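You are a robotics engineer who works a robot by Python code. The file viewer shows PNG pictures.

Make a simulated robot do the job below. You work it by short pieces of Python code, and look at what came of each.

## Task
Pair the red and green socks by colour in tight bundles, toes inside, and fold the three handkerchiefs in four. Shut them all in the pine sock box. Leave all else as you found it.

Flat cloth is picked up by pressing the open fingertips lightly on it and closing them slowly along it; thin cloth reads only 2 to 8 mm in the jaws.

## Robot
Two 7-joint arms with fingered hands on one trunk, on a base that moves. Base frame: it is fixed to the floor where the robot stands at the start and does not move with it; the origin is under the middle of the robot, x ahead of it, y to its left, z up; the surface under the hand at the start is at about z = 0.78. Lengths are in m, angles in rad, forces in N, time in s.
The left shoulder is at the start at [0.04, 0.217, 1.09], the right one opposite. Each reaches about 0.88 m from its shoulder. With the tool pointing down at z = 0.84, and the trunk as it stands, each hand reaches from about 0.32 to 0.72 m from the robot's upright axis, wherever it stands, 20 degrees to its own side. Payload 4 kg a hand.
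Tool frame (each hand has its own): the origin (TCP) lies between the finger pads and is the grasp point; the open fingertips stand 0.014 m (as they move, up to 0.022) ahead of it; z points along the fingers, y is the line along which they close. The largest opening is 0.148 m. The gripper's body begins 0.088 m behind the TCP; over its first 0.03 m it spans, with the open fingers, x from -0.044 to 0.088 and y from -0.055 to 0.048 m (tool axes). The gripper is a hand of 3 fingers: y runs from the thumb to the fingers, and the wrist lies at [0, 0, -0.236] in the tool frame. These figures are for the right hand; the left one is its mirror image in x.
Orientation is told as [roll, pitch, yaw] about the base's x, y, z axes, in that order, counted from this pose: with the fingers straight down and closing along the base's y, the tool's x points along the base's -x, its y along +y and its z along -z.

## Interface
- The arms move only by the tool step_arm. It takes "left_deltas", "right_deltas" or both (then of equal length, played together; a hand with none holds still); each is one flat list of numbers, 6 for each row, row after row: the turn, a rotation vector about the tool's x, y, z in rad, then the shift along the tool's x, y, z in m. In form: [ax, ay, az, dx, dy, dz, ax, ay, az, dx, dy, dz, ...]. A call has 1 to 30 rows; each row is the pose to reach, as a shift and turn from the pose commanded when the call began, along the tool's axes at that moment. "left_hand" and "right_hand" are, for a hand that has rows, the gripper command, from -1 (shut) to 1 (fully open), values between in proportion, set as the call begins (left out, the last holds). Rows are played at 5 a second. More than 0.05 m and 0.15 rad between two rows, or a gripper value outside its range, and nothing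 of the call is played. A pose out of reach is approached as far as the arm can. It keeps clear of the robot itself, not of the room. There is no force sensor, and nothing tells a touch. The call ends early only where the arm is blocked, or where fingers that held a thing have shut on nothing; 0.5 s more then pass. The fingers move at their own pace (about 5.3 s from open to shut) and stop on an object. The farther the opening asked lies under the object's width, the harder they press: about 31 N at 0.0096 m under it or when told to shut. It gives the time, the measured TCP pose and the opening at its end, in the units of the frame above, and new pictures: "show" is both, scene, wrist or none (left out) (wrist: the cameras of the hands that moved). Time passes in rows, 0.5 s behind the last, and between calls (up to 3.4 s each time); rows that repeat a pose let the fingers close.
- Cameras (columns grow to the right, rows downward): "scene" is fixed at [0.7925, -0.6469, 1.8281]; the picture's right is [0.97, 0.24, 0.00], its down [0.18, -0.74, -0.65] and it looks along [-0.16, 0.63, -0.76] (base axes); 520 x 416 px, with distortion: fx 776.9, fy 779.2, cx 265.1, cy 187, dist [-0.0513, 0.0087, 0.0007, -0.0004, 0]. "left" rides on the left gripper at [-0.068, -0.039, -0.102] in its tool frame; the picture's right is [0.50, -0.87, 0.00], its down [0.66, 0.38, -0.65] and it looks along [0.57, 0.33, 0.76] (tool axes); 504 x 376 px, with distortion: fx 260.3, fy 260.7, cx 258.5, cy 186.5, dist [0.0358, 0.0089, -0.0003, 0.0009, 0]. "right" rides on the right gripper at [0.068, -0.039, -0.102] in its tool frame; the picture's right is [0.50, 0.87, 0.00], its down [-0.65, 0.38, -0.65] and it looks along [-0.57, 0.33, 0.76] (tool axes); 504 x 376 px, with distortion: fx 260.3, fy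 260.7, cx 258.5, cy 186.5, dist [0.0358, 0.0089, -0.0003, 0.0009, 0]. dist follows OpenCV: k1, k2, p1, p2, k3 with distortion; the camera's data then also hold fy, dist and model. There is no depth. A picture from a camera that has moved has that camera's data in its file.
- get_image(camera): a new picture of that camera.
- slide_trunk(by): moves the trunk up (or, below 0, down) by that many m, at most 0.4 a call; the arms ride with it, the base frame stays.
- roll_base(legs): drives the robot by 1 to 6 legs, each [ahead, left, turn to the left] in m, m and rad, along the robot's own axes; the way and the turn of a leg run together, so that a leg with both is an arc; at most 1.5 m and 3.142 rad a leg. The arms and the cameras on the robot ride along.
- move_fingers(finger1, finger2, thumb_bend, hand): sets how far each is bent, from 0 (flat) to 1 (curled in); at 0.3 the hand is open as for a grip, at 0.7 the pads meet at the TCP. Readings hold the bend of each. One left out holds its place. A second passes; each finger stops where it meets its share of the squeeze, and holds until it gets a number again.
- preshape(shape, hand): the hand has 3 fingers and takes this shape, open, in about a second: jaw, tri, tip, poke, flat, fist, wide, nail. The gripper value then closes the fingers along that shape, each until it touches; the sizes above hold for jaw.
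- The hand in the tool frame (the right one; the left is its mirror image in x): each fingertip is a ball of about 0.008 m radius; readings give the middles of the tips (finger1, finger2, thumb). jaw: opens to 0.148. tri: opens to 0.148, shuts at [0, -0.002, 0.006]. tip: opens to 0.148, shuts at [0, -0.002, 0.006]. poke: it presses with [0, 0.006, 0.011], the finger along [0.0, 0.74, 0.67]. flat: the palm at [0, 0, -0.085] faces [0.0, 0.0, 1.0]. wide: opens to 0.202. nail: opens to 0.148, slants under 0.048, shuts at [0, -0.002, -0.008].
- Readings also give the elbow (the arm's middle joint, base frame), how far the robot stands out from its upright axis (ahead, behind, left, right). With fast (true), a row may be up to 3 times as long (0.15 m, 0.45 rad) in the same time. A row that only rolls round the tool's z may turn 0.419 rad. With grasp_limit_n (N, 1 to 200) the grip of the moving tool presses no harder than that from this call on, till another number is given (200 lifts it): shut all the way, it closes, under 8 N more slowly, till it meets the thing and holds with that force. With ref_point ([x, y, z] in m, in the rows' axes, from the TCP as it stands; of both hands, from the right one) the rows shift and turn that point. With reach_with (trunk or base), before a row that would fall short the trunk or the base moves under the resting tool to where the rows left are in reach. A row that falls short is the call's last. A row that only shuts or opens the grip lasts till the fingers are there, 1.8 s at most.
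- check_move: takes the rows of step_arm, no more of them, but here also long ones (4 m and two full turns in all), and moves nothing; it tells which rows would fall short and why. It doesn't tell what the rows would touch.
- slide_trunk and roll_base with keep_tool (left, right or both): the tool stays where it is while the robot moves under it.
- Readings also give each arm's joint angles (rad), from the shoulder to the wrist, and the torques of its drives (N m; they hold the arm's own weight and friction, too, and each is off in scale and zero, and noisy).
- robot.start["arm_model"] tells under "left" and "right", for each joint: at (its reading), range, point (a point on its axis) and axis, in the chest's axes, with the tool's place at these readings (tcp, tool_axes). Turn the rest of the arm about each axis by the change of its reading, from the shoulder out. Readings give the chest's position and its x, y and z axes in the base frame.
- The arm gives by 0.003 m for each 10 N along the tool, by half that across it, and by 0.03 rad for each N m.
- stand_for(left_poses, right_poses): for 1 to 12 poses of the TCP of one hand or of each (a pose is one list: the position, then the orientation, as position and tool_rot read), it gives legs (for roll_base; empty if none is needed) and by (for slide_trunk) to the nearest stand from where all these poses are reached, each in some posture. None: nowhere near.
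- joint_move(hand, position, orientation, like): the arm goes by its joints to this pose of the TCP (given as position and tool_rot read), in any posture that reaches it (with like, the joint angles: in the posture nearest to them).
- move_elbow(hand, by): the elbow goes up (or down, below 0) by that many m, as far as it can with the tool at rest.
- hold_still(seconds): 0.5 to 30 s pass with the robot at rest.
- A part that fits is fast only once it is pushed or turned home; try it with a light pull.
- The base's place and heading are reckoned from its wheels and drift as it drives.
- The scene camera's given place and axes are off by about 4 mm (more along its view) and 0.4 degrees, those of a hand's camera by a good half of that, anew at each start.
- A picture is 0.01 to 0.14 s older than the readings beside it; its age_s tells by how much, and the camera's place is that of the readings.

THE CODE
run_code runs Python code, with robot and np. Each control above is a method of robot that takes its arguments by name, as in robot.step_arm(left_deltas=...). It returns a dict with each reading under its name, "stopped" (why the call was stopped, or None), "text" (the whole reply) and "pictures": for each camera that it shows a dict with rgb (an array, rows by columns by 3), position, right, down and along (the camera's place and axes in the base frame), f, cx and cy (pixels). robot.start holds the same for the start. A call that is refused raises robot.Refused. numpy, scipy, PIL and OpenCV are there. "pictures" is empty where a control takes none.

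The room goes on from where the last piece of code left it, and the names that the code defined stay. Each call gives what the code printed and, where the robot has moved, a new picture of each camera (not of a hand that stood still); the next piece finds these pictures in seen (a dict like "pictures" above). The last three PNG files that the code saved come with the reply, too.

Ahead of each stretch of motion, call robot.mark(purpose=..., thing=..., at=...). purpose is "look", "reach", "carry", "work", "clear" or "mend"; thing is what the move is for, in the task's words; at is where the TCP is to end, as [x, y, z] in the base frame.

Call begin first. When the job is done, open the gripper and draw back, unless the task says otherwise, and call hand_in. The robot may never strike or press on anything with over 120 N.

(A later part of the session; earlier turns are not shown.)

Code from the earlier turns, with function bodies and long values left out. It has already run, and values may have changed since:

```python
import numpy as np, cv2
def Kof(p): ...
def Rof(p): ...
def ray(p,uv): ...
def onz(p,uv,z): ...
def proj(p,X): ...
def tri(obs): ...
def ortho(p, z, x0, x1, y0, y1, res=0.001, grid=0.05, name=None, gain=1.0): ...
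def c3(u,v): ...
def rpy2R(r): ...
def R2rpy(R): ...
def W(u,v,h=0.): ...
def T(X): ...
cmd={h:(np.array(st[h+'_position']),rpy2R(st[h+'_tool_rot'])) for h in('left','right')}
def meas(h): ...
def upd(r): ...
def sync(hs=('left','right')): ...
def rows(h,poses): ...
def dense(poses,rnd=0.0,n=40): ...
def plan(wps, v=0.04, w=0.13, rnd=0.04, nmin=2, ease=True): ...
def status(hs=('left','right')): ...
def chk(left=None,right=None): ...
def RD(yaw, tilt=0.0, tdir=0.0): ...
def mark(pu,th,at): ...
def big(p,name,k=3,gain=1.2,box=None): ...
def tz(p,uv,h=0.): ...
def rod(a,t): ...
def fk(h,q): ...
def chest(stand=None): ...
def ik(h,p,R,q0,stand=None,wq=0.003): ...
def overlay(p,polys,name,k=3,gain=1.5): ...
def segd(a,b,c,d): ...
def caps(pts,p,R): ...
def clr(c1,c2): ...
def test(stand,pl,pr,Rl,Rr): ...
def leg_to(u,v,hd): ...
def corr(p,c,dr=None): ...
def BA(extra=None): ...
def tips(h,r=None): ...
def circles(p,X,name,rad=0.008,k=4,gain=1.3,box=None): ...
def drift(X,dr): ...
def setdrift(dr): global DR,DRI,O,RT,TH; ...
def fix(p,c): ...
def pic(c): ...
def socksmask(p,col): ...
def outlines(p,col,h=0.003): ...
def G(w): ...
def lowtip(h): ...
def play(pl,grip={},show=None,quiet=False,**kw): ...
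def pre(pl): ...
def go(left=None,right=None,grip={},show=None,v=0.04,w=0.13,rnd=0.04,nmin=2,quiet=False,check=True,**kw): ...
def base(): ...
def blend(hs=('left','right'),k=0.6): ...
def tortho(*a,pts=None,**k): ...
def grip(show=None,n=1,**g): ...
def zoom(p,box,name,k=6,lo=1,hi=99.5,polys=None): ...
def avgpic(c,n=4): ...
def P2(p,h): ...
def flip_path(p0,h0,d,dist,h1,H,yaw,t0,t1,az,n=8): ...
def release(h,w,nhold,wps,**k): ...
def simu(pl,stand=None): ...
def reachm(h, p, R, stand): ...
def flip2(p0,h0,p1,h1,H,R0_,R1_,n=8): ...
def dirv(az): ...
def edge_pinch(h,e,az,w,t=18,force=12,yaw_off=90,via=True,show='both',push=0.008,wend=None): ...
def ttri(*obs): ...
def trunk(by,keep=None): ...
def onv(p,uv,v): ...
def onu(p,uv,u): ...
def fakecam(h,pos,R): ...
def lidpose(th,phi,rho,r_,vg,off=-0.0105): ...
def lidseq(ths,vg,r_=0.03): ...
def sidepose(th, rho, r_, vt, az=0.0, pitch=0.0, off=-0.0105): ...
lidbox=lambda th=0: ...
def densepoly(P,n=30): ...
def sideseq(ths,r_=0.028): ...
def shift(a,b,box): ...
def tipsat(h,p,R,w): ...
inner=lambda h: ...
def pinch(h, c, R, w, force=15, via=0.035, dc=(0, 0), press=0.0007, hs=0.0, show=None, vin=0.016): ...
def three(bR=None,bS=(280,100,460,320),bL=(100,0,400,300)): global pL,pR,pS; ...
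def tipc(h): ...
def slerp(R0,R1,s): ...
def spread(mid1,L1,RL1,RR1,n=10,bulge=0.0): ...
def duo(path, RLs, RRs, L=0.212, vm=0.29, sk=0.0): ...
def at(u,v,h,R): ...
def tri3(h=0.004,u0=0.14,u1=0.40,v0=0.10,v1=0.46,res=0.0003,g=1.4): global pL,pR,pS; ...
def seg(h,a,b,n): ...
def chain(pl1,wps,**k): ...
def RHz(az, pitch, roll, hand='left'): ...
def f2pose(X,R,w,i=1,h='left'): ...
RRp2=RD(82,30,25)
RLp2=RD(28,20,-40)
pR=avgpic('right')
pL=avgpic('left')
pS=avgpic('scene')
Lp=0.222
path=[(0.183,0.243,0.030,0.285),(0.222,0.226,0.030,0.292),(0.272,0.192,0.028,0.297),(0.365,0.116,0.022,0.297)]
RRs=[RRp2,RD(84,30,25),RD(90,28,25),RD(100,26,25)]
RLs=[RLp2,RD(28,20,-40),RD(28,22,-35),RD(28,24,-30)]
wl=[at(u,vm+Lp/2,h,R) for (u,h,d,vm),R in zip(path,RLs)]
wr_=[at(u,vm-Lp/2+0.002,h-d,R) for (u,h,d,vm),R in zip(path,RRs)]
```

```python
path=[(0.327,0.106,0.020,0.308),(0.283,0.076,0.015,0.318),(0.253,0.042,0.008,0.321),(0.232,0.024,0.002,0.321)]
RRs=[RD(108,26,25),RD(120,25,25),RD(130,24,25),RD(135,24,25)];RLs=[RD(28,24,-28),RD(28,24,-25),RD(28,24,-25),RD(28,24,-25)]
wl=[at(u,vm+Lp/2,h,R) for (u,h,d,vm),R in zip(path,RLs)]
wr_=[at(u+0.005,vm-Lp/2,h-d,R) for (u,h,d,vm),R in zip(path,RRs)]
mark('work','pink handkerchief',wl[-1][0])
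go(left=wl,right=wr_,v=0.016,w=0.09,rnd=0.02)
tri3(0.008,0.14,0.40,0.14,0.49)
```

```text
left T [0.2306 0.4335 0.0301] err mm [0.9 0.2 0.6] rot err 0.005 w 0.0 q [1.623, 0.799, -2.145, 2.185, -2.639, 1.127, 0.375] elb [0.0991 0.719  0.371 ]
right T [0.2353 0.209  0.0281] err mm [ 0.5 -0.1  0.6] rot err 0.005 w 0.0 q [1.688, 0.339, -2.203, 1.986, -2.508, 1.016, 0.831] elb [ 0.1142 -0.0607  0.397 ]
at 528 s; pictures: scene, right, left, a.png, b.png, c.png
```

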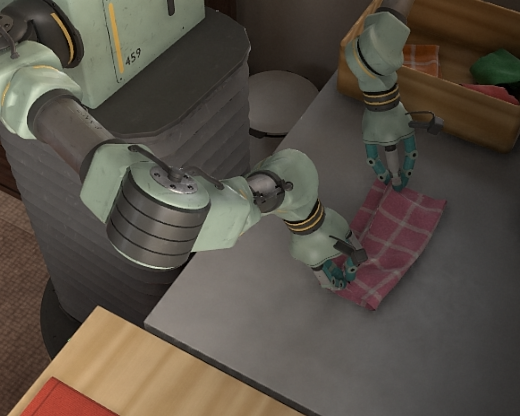

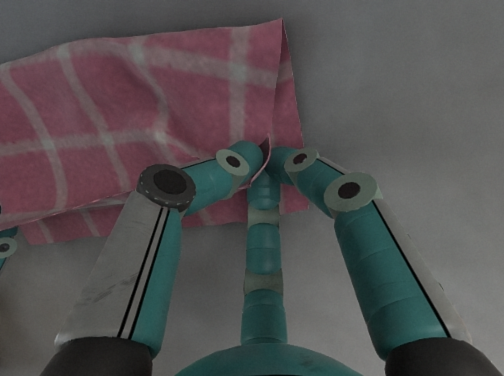

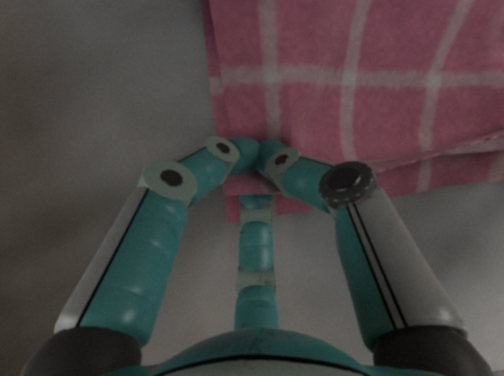

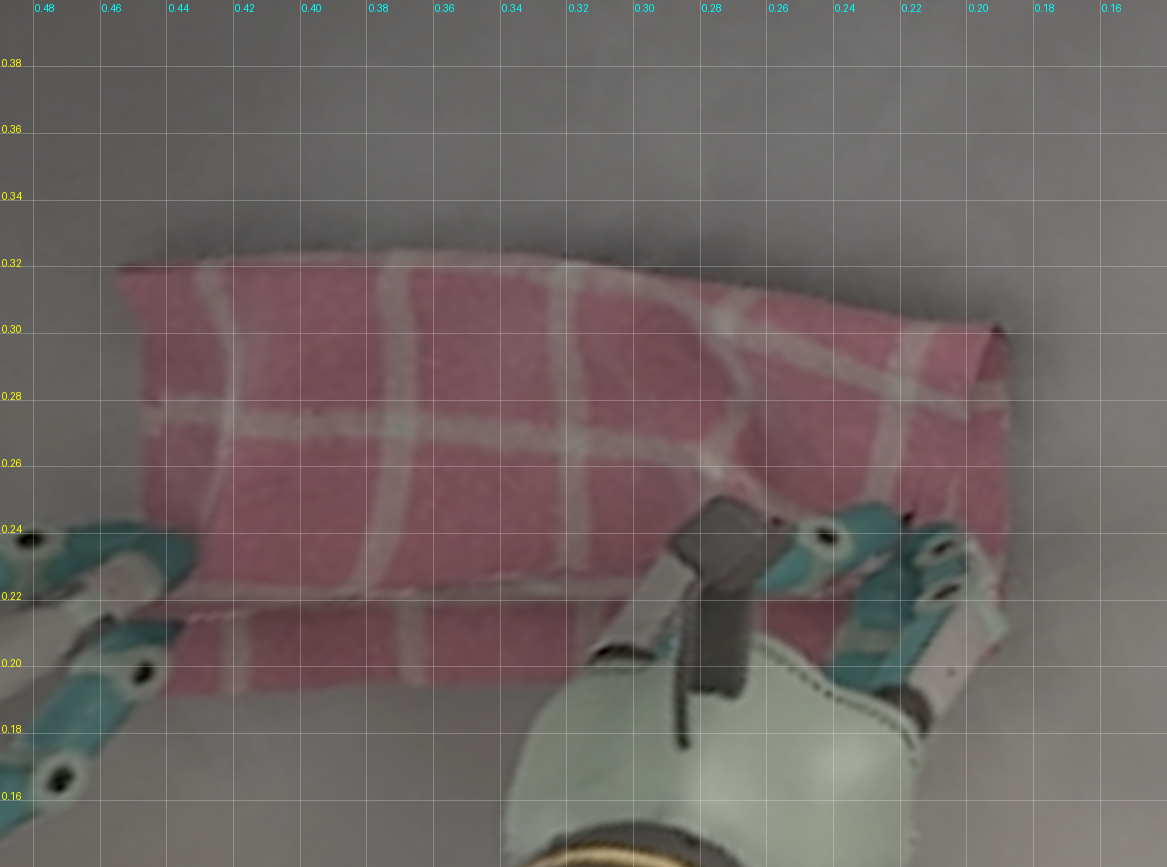

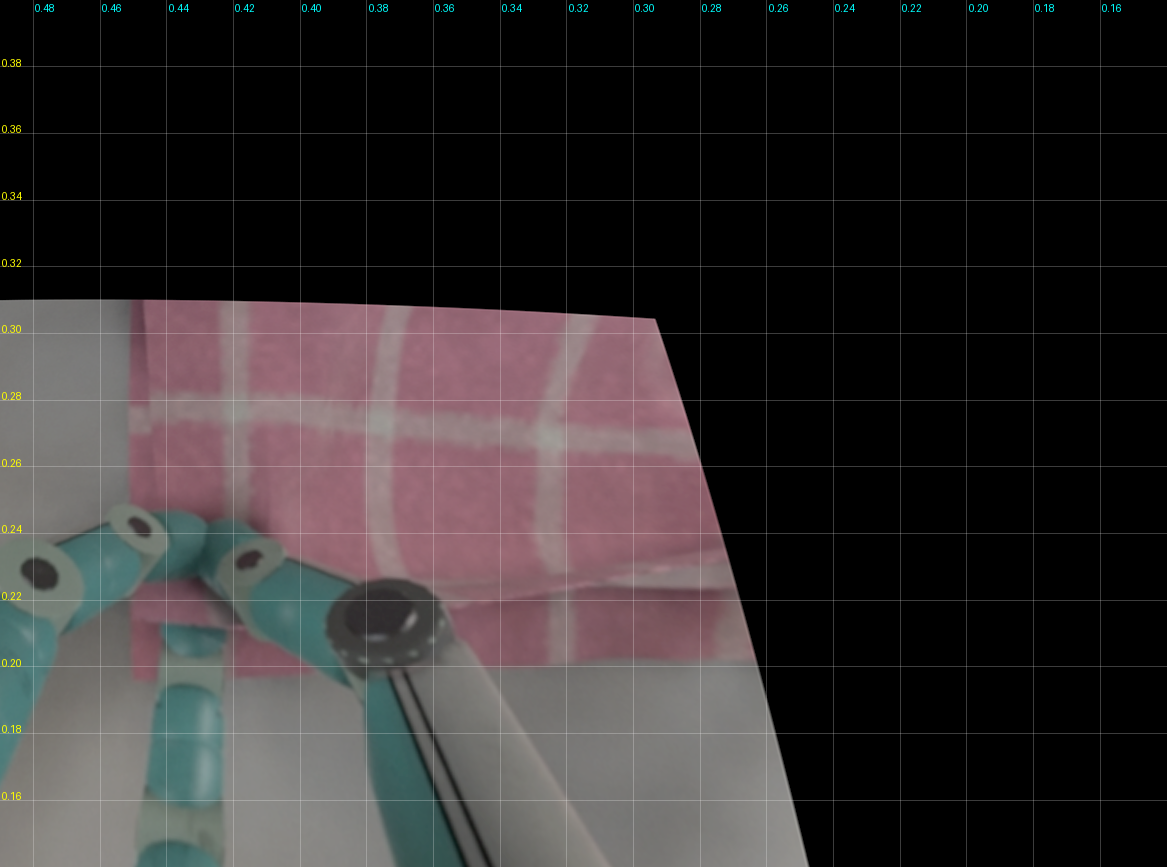

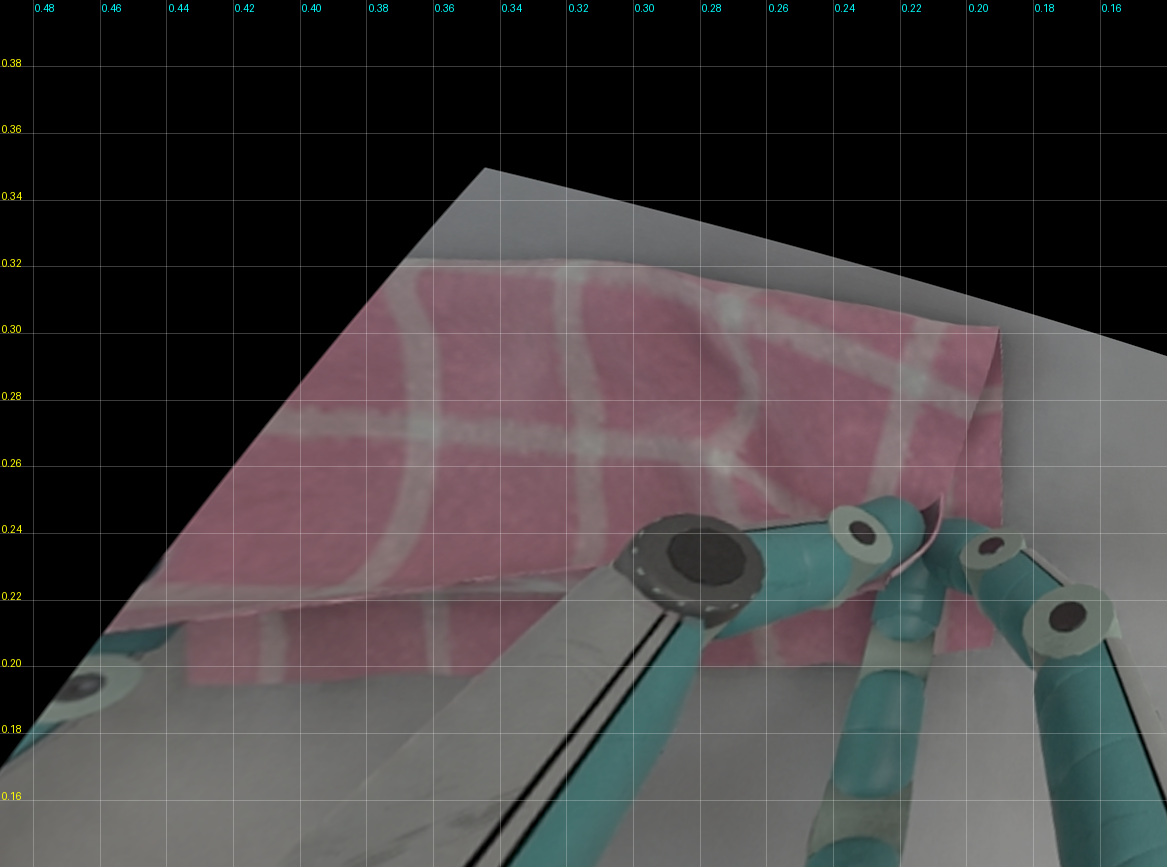

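```python
zoom(pR,(130,0,380,260),'a.png',k=5,lo=1,hi=97)
zoom(pS,(310,160,460,320),'b.png',k=7,lo=1,hi=95)
zoom(pL,(190,100,504,240),'c.png',k=4)
```

```text
at 528 s; pictures: a.png, b.png, c.png
```

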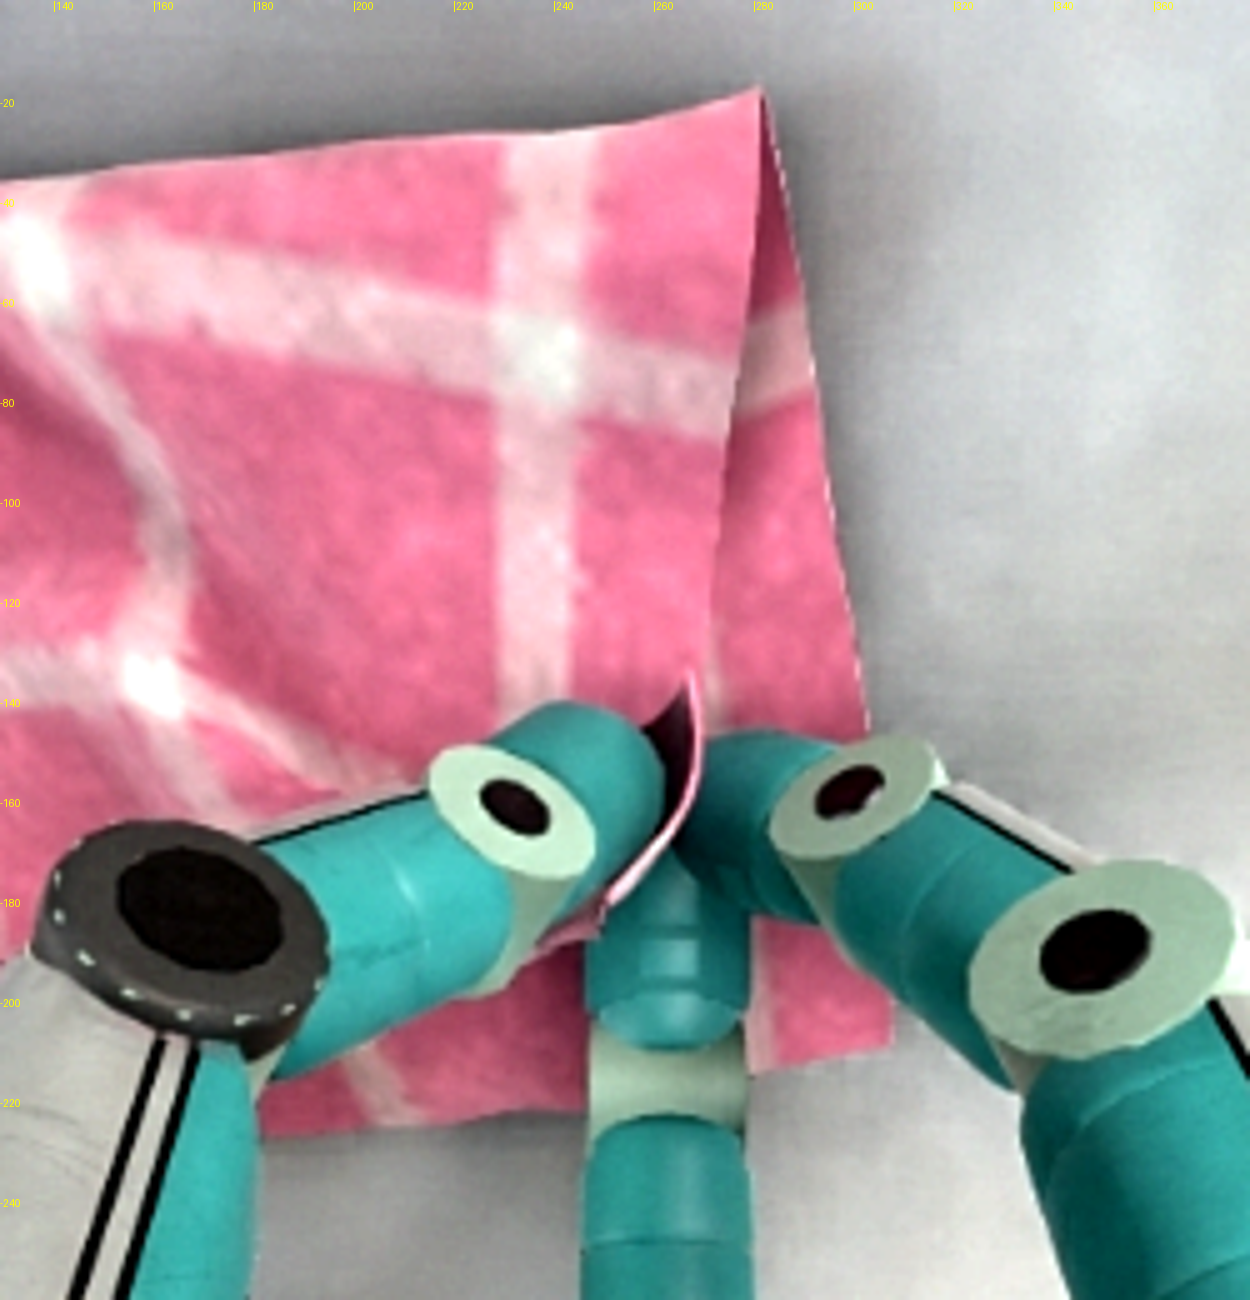

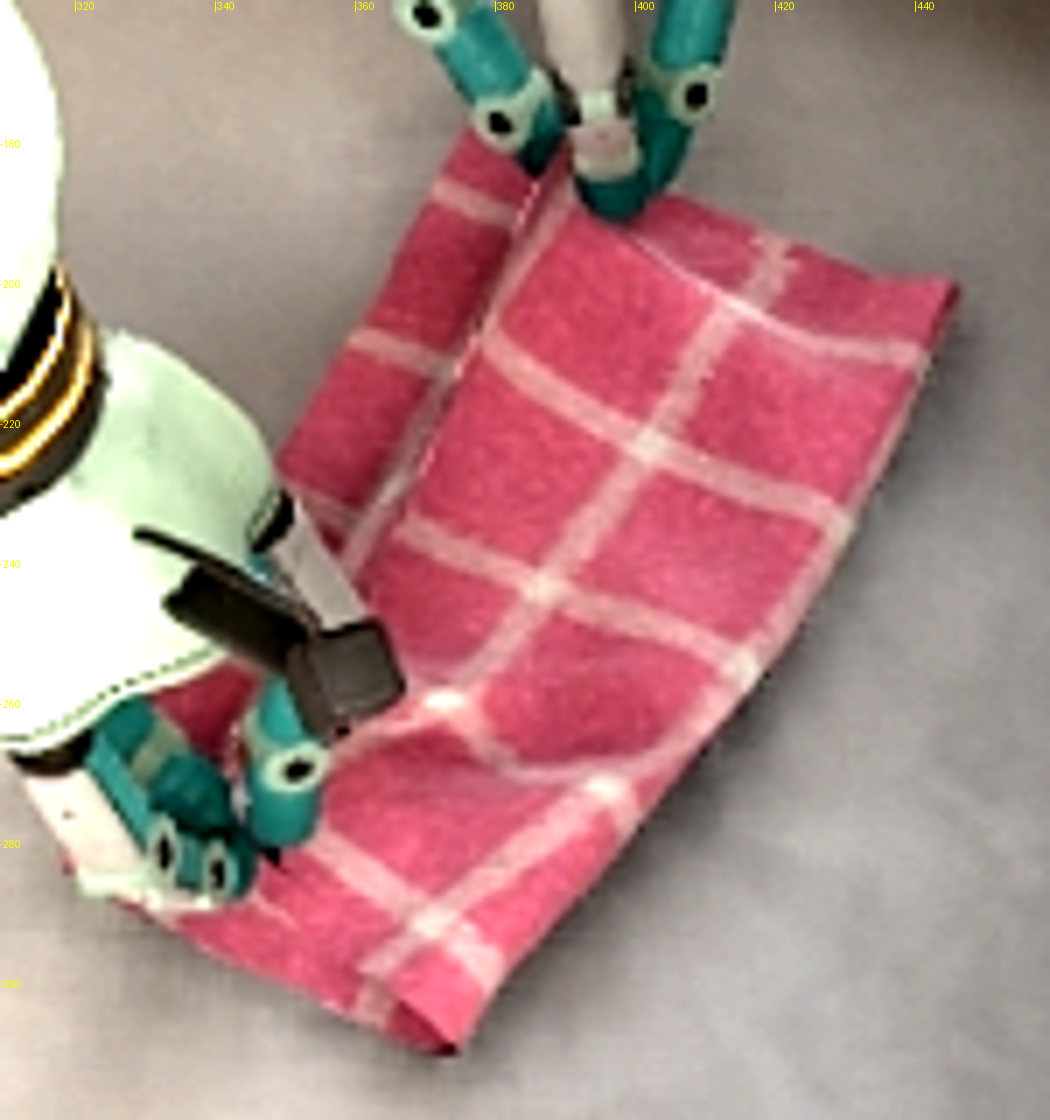

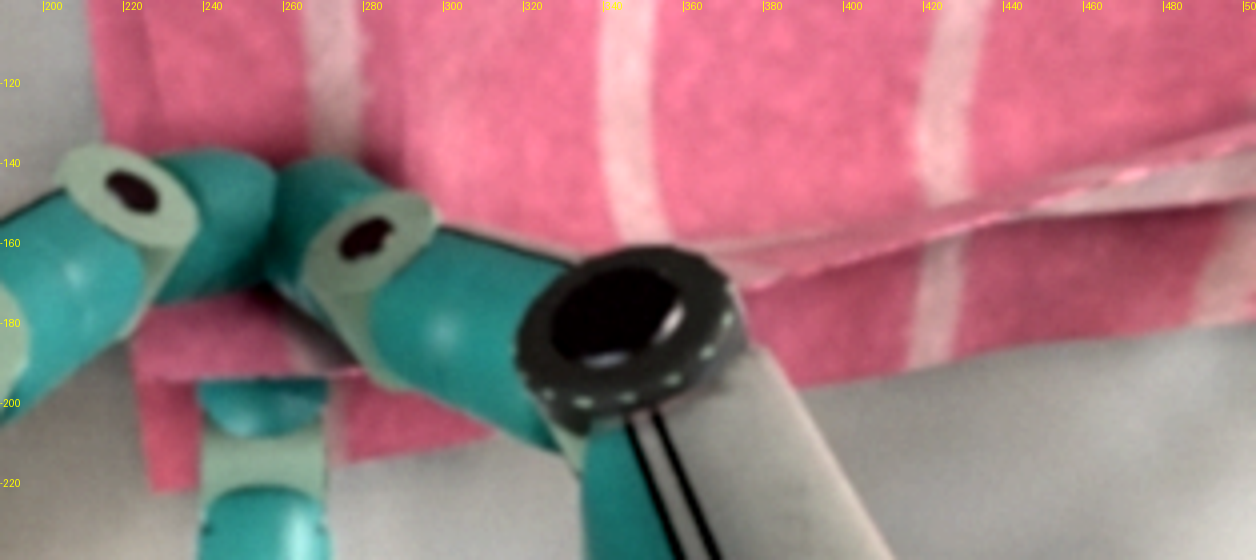

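```python
path=[(0.258,0.048,0.321),(0.292,0.082,0.321),(0.325,0.108,0.321),(0.345,0.119,0.321)]
RRs=[RD(120,24,30),RD(90,24,45),RD(58,25,55),RD(35,26,60)];RLs=[RD(28,24,-25)]*4
wl=[at(u,vm+Lp/2,h,R) for (u,h,vm),R in zip(path,RLs)]
wr_=[at(u+0.003,vm-Lp/2+0.002,h-d,R) for (u,h,vm),R,d in zip(path,RRs,(0.004,0.01,0.006,0.0))]
pl=plan({'left':wl,'right':wr_},v=0.018,w=0.12,rnd=0.02);print(len(pl['left']),pre(pl));simu(pl)
c0=dict(cmd)
for (p,R) in [at(0.22,0.21,0.018,RD(35,26,60)),at(0.22,0.21,0.018,RD(35,26,85))]:
    q,e,pts=ik('right',p,R,np.array([1.7,0.34,-2.2,1.98,-2.5,1.0,2.4]));print(q,e)
```

```text
18 True
[(0, 0, 145), (0, 0, 145), (0, 0, 146), (0, 0, 147), (0, 0, 149), (0, 0, 150), (0, 0, 152), (0, 0, 154), (0, 0, 155), (0, 0, 156), (0, 0, 157), (0, 0, 158), (0, 0, 160), (0, 0, 161), (0, 0, 162), (0, 0, 162), (0, 0, 163), (0, 0, 164)]
{'left': array([ 1.826 ,  0.7169, -2.0657,  1.804 , -2.0589,  1.0561, -0.1039]), 'right': array([ 1.5815,  0.4157, -1.7128,  1.4304, -1.7953,  1.1561,  1.5519])}
[ 1.6089  0.5013 -2.1035  1.9271 -2.1623  0.7664  2.2897] 6.913607689637936e-05
[ 1.4842  0.5375 -1.9003  1.7545 -1.7766  0.9248  1.7865] 0.0001548944817526214
at 533 s; pictures: scene
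```

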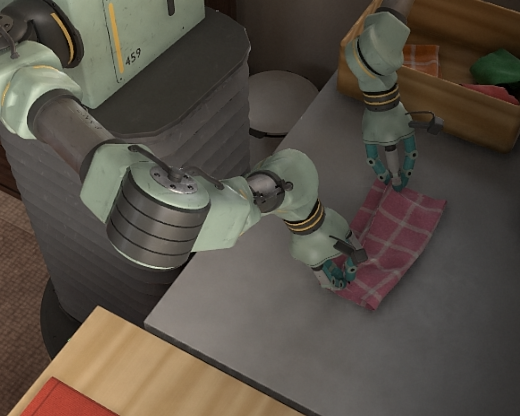

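```python
RRs=[RD(118,24,35),RD(85,26,60),RD(52,30,85),RD(25,33,100)]
path=[(0.250,0.046,0.321),(0.275,0.078,0.321),(0.305,0.104,0.321),(0.335,0.117,0.321)]
wl=[at(u,vm+Lp/2,h,R) for (u,h,vm),R in zip(path,RLs)]
wr_=[at(u,vm-Lp/2+0.002,h-d,R) for (u,h,vm),R,d in zip(path,RRs,(0.002,0.006,0.004,0.0))]
mark('mend','pink handkerchief',wr_[-1][0])
go(left=wl,right=wr_,v=0.018,w=0.12,rnd=0.02)
pR=avgpic('right');pL=avgpic('left');pS=avgpic('scene')
zoom(pR,(80,0,504,376),'a.png',k=3,lo=1,hi=97)
zoom(pS,(310,150,500,330),'b.png',k=6,lo=1,hi=95)
zoom(pL,(190,50,504,320),'c.png',k=4)
```

```text
left T [0.3336 0.4333 0.1231] err mm [0.8 0.  0.6] rot err 0.005 w 0.0 q [1.852, 0.728, -2.107, 1.869, -2.094, 1.033, -0.028] elb [0.1063 0.6971 0.437 ]
right T [0.3367 0.2094 0.1226] err mm [1.3 0.3 0.6] rot err 0.004 w 0.0 q [1.543, 0.346, -1.714, 1.077, -1.379, 1.407, 1.229] elb [ 0.1156 -0.0582  0.357 ]
at 538 s; pictures: scene, right, left, a.png, b.png, c.png
```

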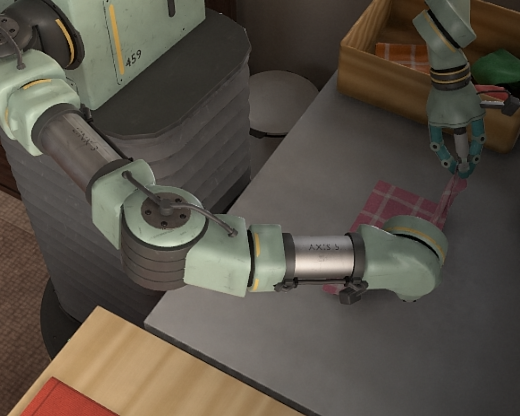

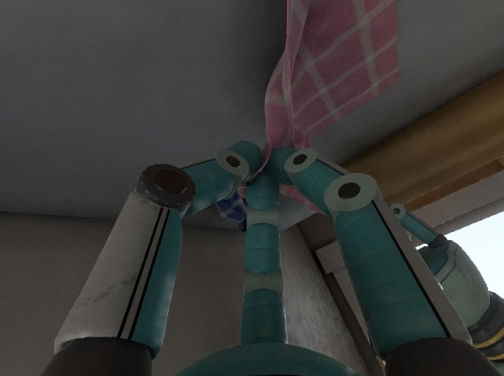

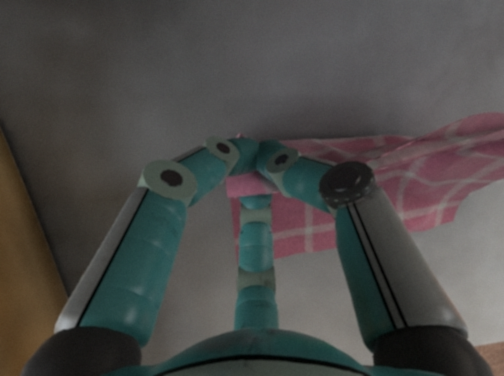

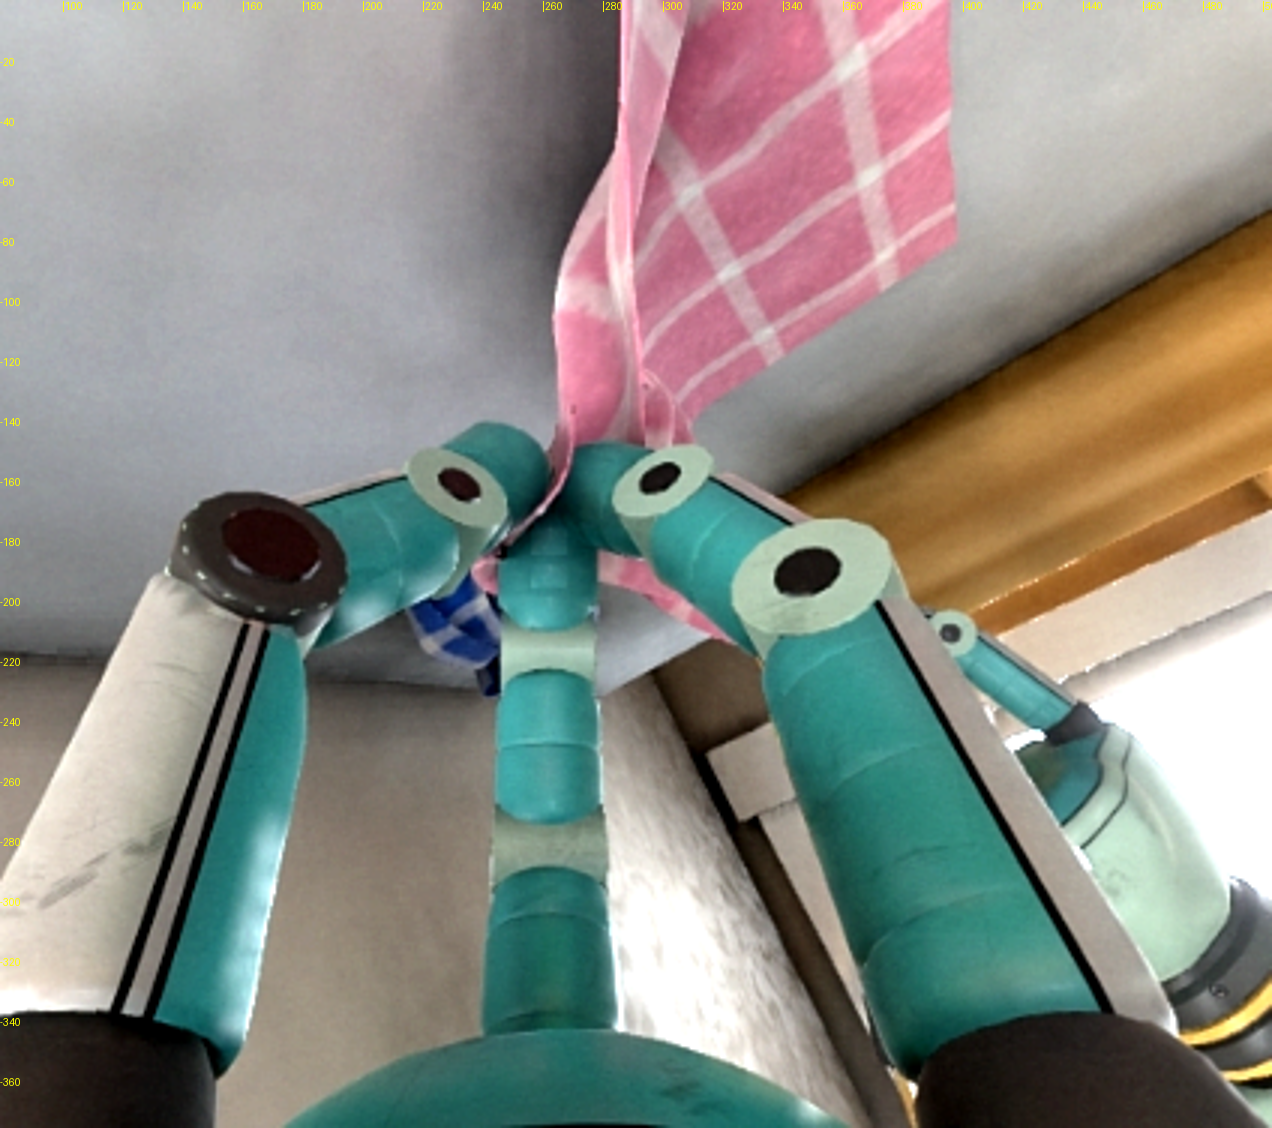

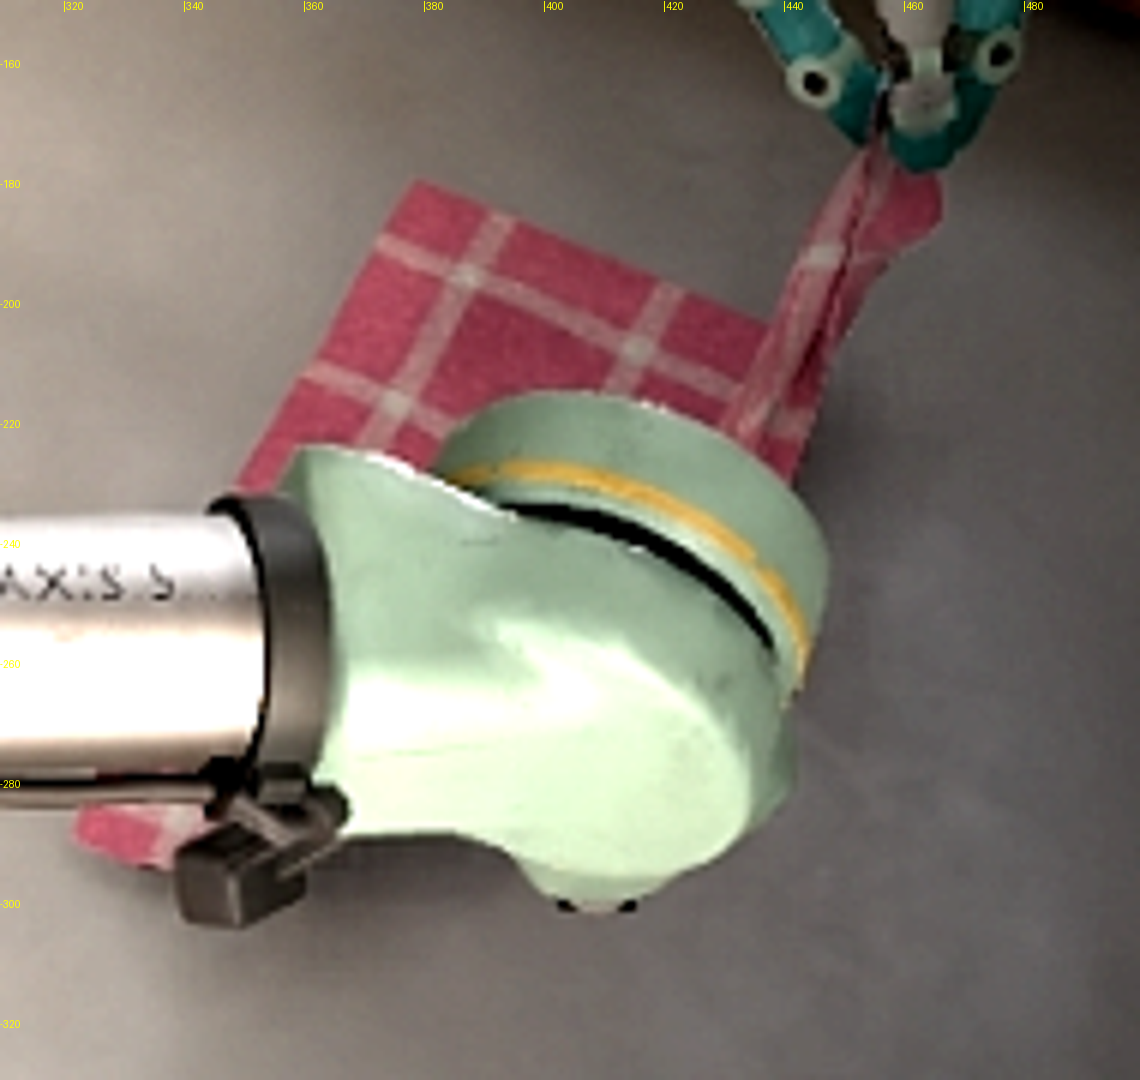

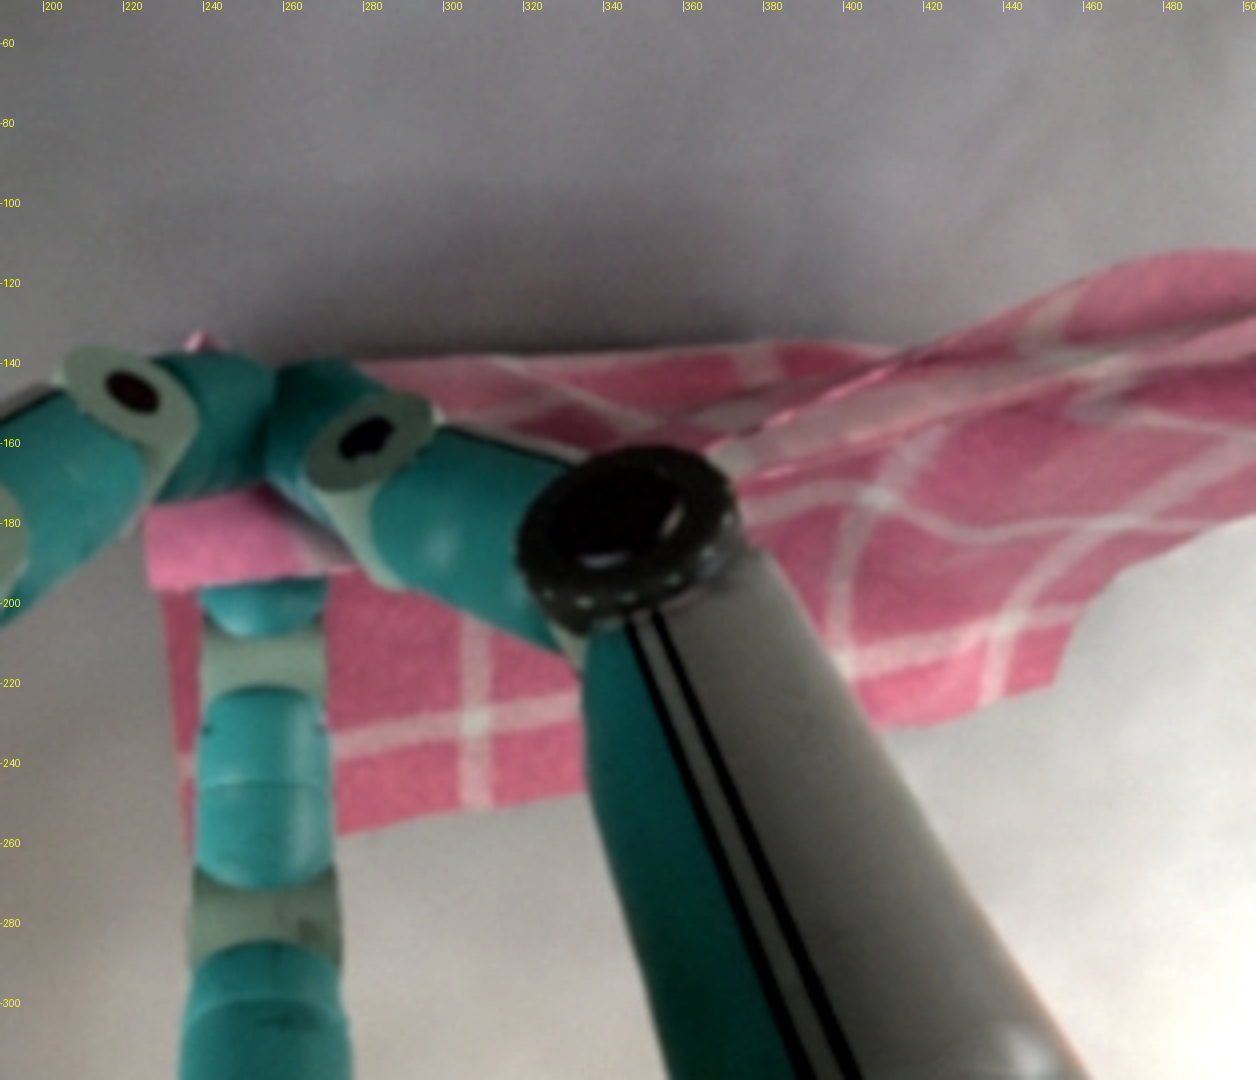

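```python
path=[(0.335,0.15,0.004),(0.33,0.19,0.010),(0.324,0.23,0.016),(0.32,0.268,0.018)]
RRs=[RD(50,28,85),RD(75,24,65),RD(98,22,50),RD(115,20,45)];RLs=[RD(28,22,-30),RD(28,20,-35),RD(28,18,-40),RD(28,16,-45)]
vm=0.31
wl=[at(u,vm+Lp/2,h,R) for (u,h,d),R in zip(path,RLs)]
wr_=[at(u,vm-Lp/2+0.001,h-d,R) for (u,h,d),R in zip(path,RRs)]
mark('mend','pink handkerchief',wr_[-1][0])
go(left=wl,right=wr_,v=0.02,w=0.13,rnd=0.02)
pR=avgpic('right');pL=avgpic('left');pS=avgpic('scene')
zoom(pR,(0,0,400,300),'a.png',k=3,lo=1,hi=97)
zoom(pS,(350,60,520,310),'b.png',k=4,lo=1,hi=95)
zoom(pL,(170,50,504,280),'c.png',k=3)
```

```text
left T [0.3192 0.4218 0.2748] err mm [ 0.2 -0.4  1. ] rot err 0.005 w 0.0 q [2.108, 0.675, -1.993, 1.684, -1.637, 1.407, -0.485] elb [0.0889 0.6818 0.516 ]
right T [0.3191 0.1987 0.256 ] err mm [ 0.6 -0.1  0.4] rot err 0.006 w 0.0 q [1.953, 0.405, -1.843, 1.564, -1.681, 1.33, 0.229] elb [ 0.0847 -0.0774  0.494 ]
at 544 s; pictures: scene, right, left, a.png, b.png, c.png
```

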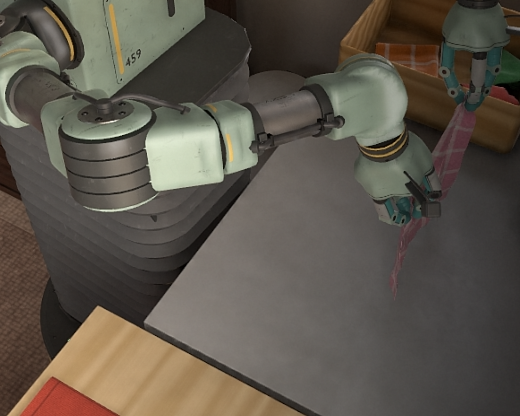

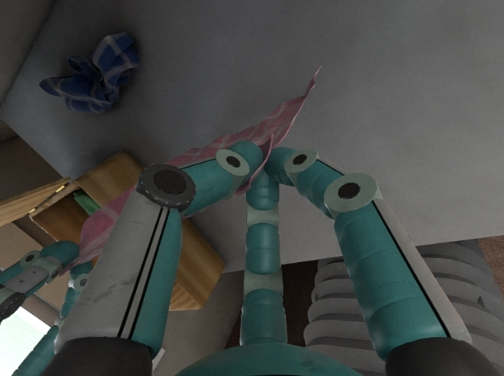

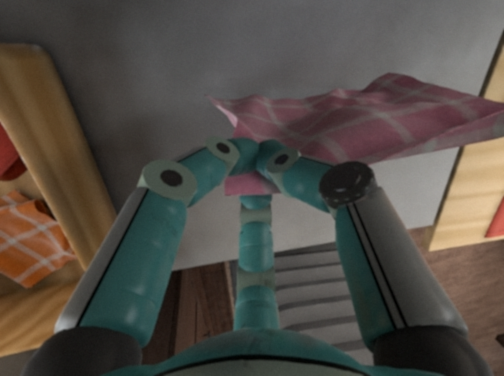

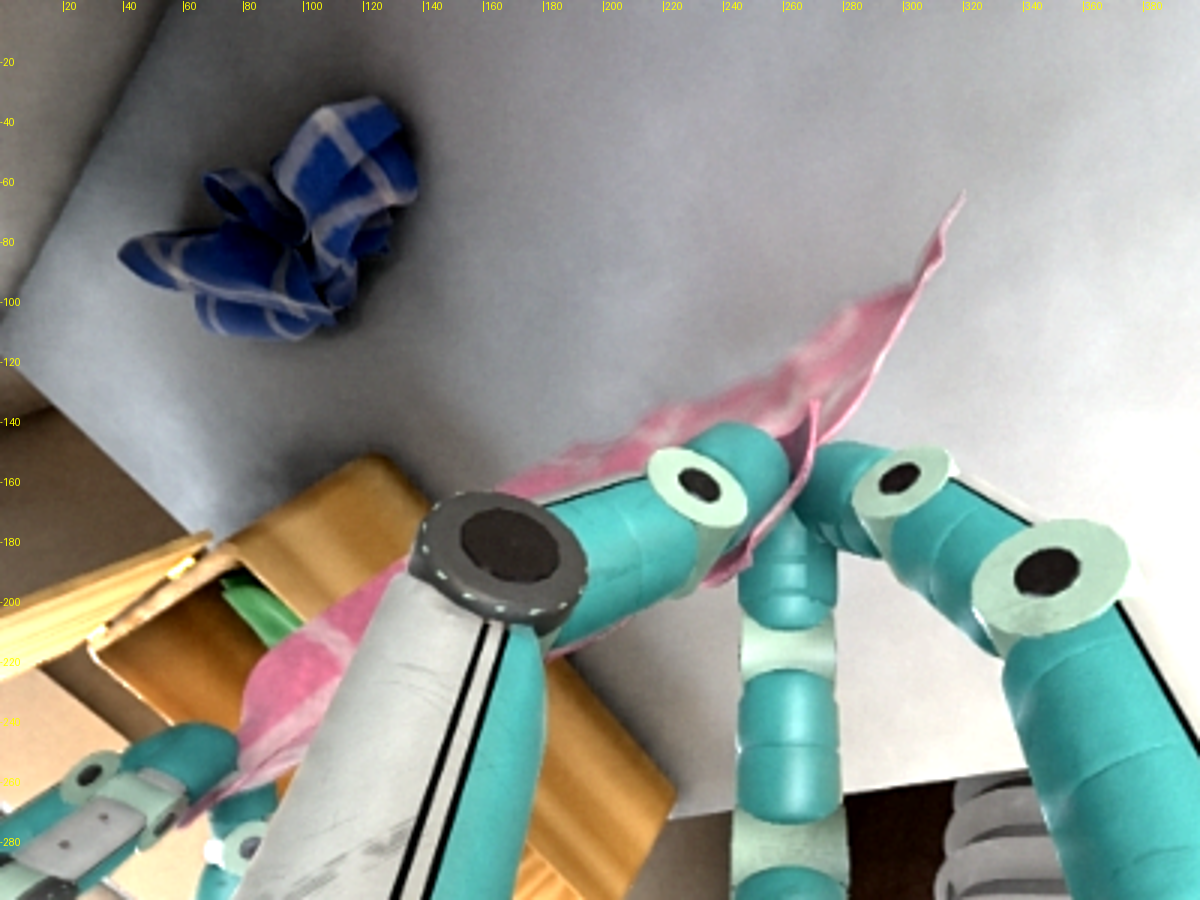

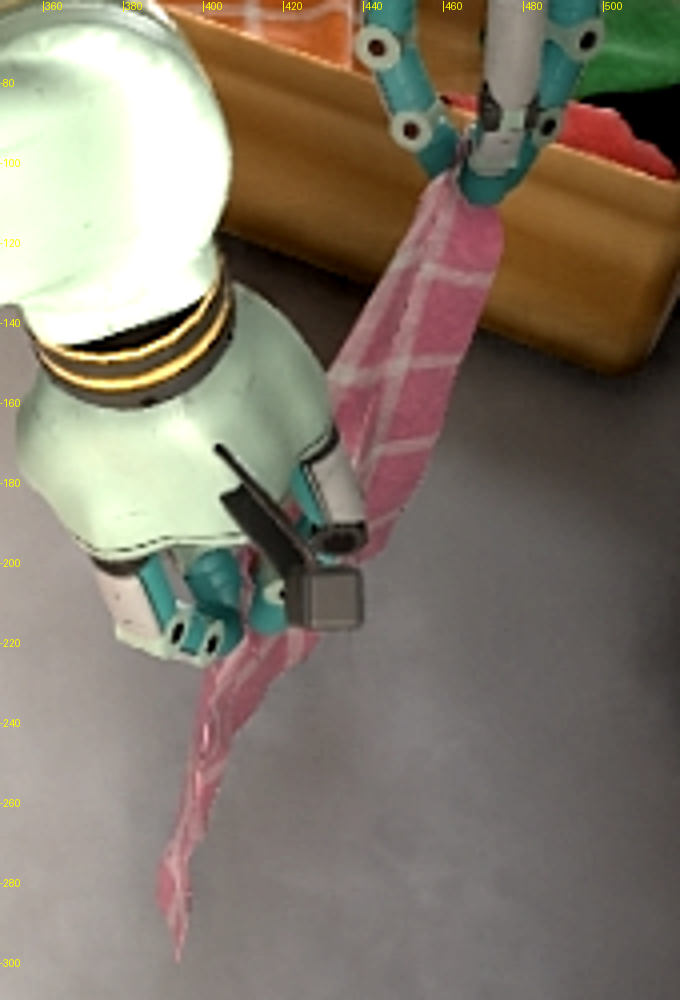

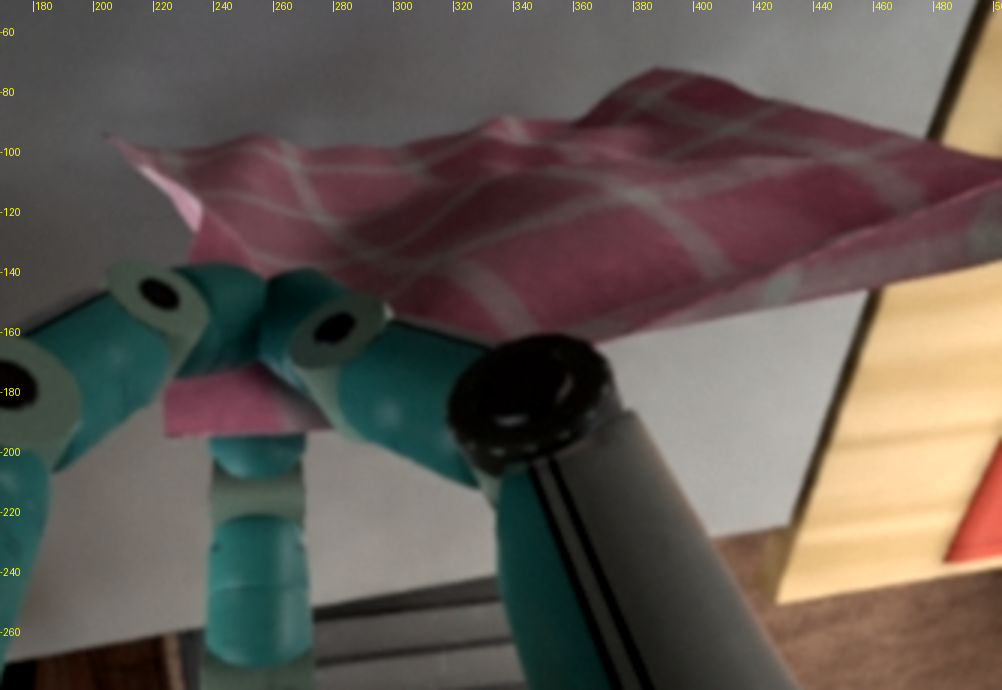

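```python
path=[(0.317,0.243,0.028),(0.278,0.226,0.030),(0.228,0.192,0.028),(0.135,0.116,0.024)]
RRs=[RD(115,20,45),RD(116,18,50),RD(117,16,58),RD(118,13,72)];RLs=[RD(28,15,-52),RD(28,14,-70),RD(28,13,-95),RD(28,12,-130)]
wl=[at(u,vm+Lp/2,h,R) for (u,h,d),R in zip(path,RLs)]
wr_=[at(u,vm-Lp/2+0.001,h-d,R) for (u,h,d),R in zip(path,RRs)]
pl=plan({'left':wl,'right':wr_},v=0.016,w=0.08,rnd=0.02);ok=pre(pl);print(ok);simu(pl)
if ok:
    mark('work','pink handkerchief',wl[-1][0]);play(pl)
    tri3(0.004,0.08,0.36,0.14,0.49)
```

```text
True
[(0, 0, 154), (0, 0, 155), (0, 0, 156), (0, 0, 156), (0, 0, 157), (0, 0, 158), (0, 0, 157), (0, 0, 157), (0, 0, 157), (0, 0, 156), (0, 0, 155), (0, 0, 154), (0, 0, 153), (0, 0, 152), (0, 0, 151), (0, 0, 150), (0, 0, 149), (0, 0, 149)]
{'left': array([ 1.8939,  0.7791, -2.0734,  2.1664, -1.7065,  1.2835, -0.1084]), 'right': array([ 1.7534,  0.5049, -1.9625,  2.1806, -2.0211,  1.195 ,  0.7875])}
left T [0.1361 0.4221 0.1225] err mm [0.3 0.  0.6] rot err 0.006 w 0.0 q [1.895, 0.782, -2.08, 2.183, -1.717, 1.269, -0.084] elb [0.0934 0.7132 0.445 ]
right T [0.1348 0.1988 0.0985] err mm [ 0.3 -0.   0.7] rot err 0.003 w 0.0 q [1.759, 0.503, -1.977, 2.194, -2.033, 1.182, 0.81] elb [ 0.0873 -0.112   0.421 ]
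at 555 s; pictures: scene, right, left, a.png, b.png, c.png
```

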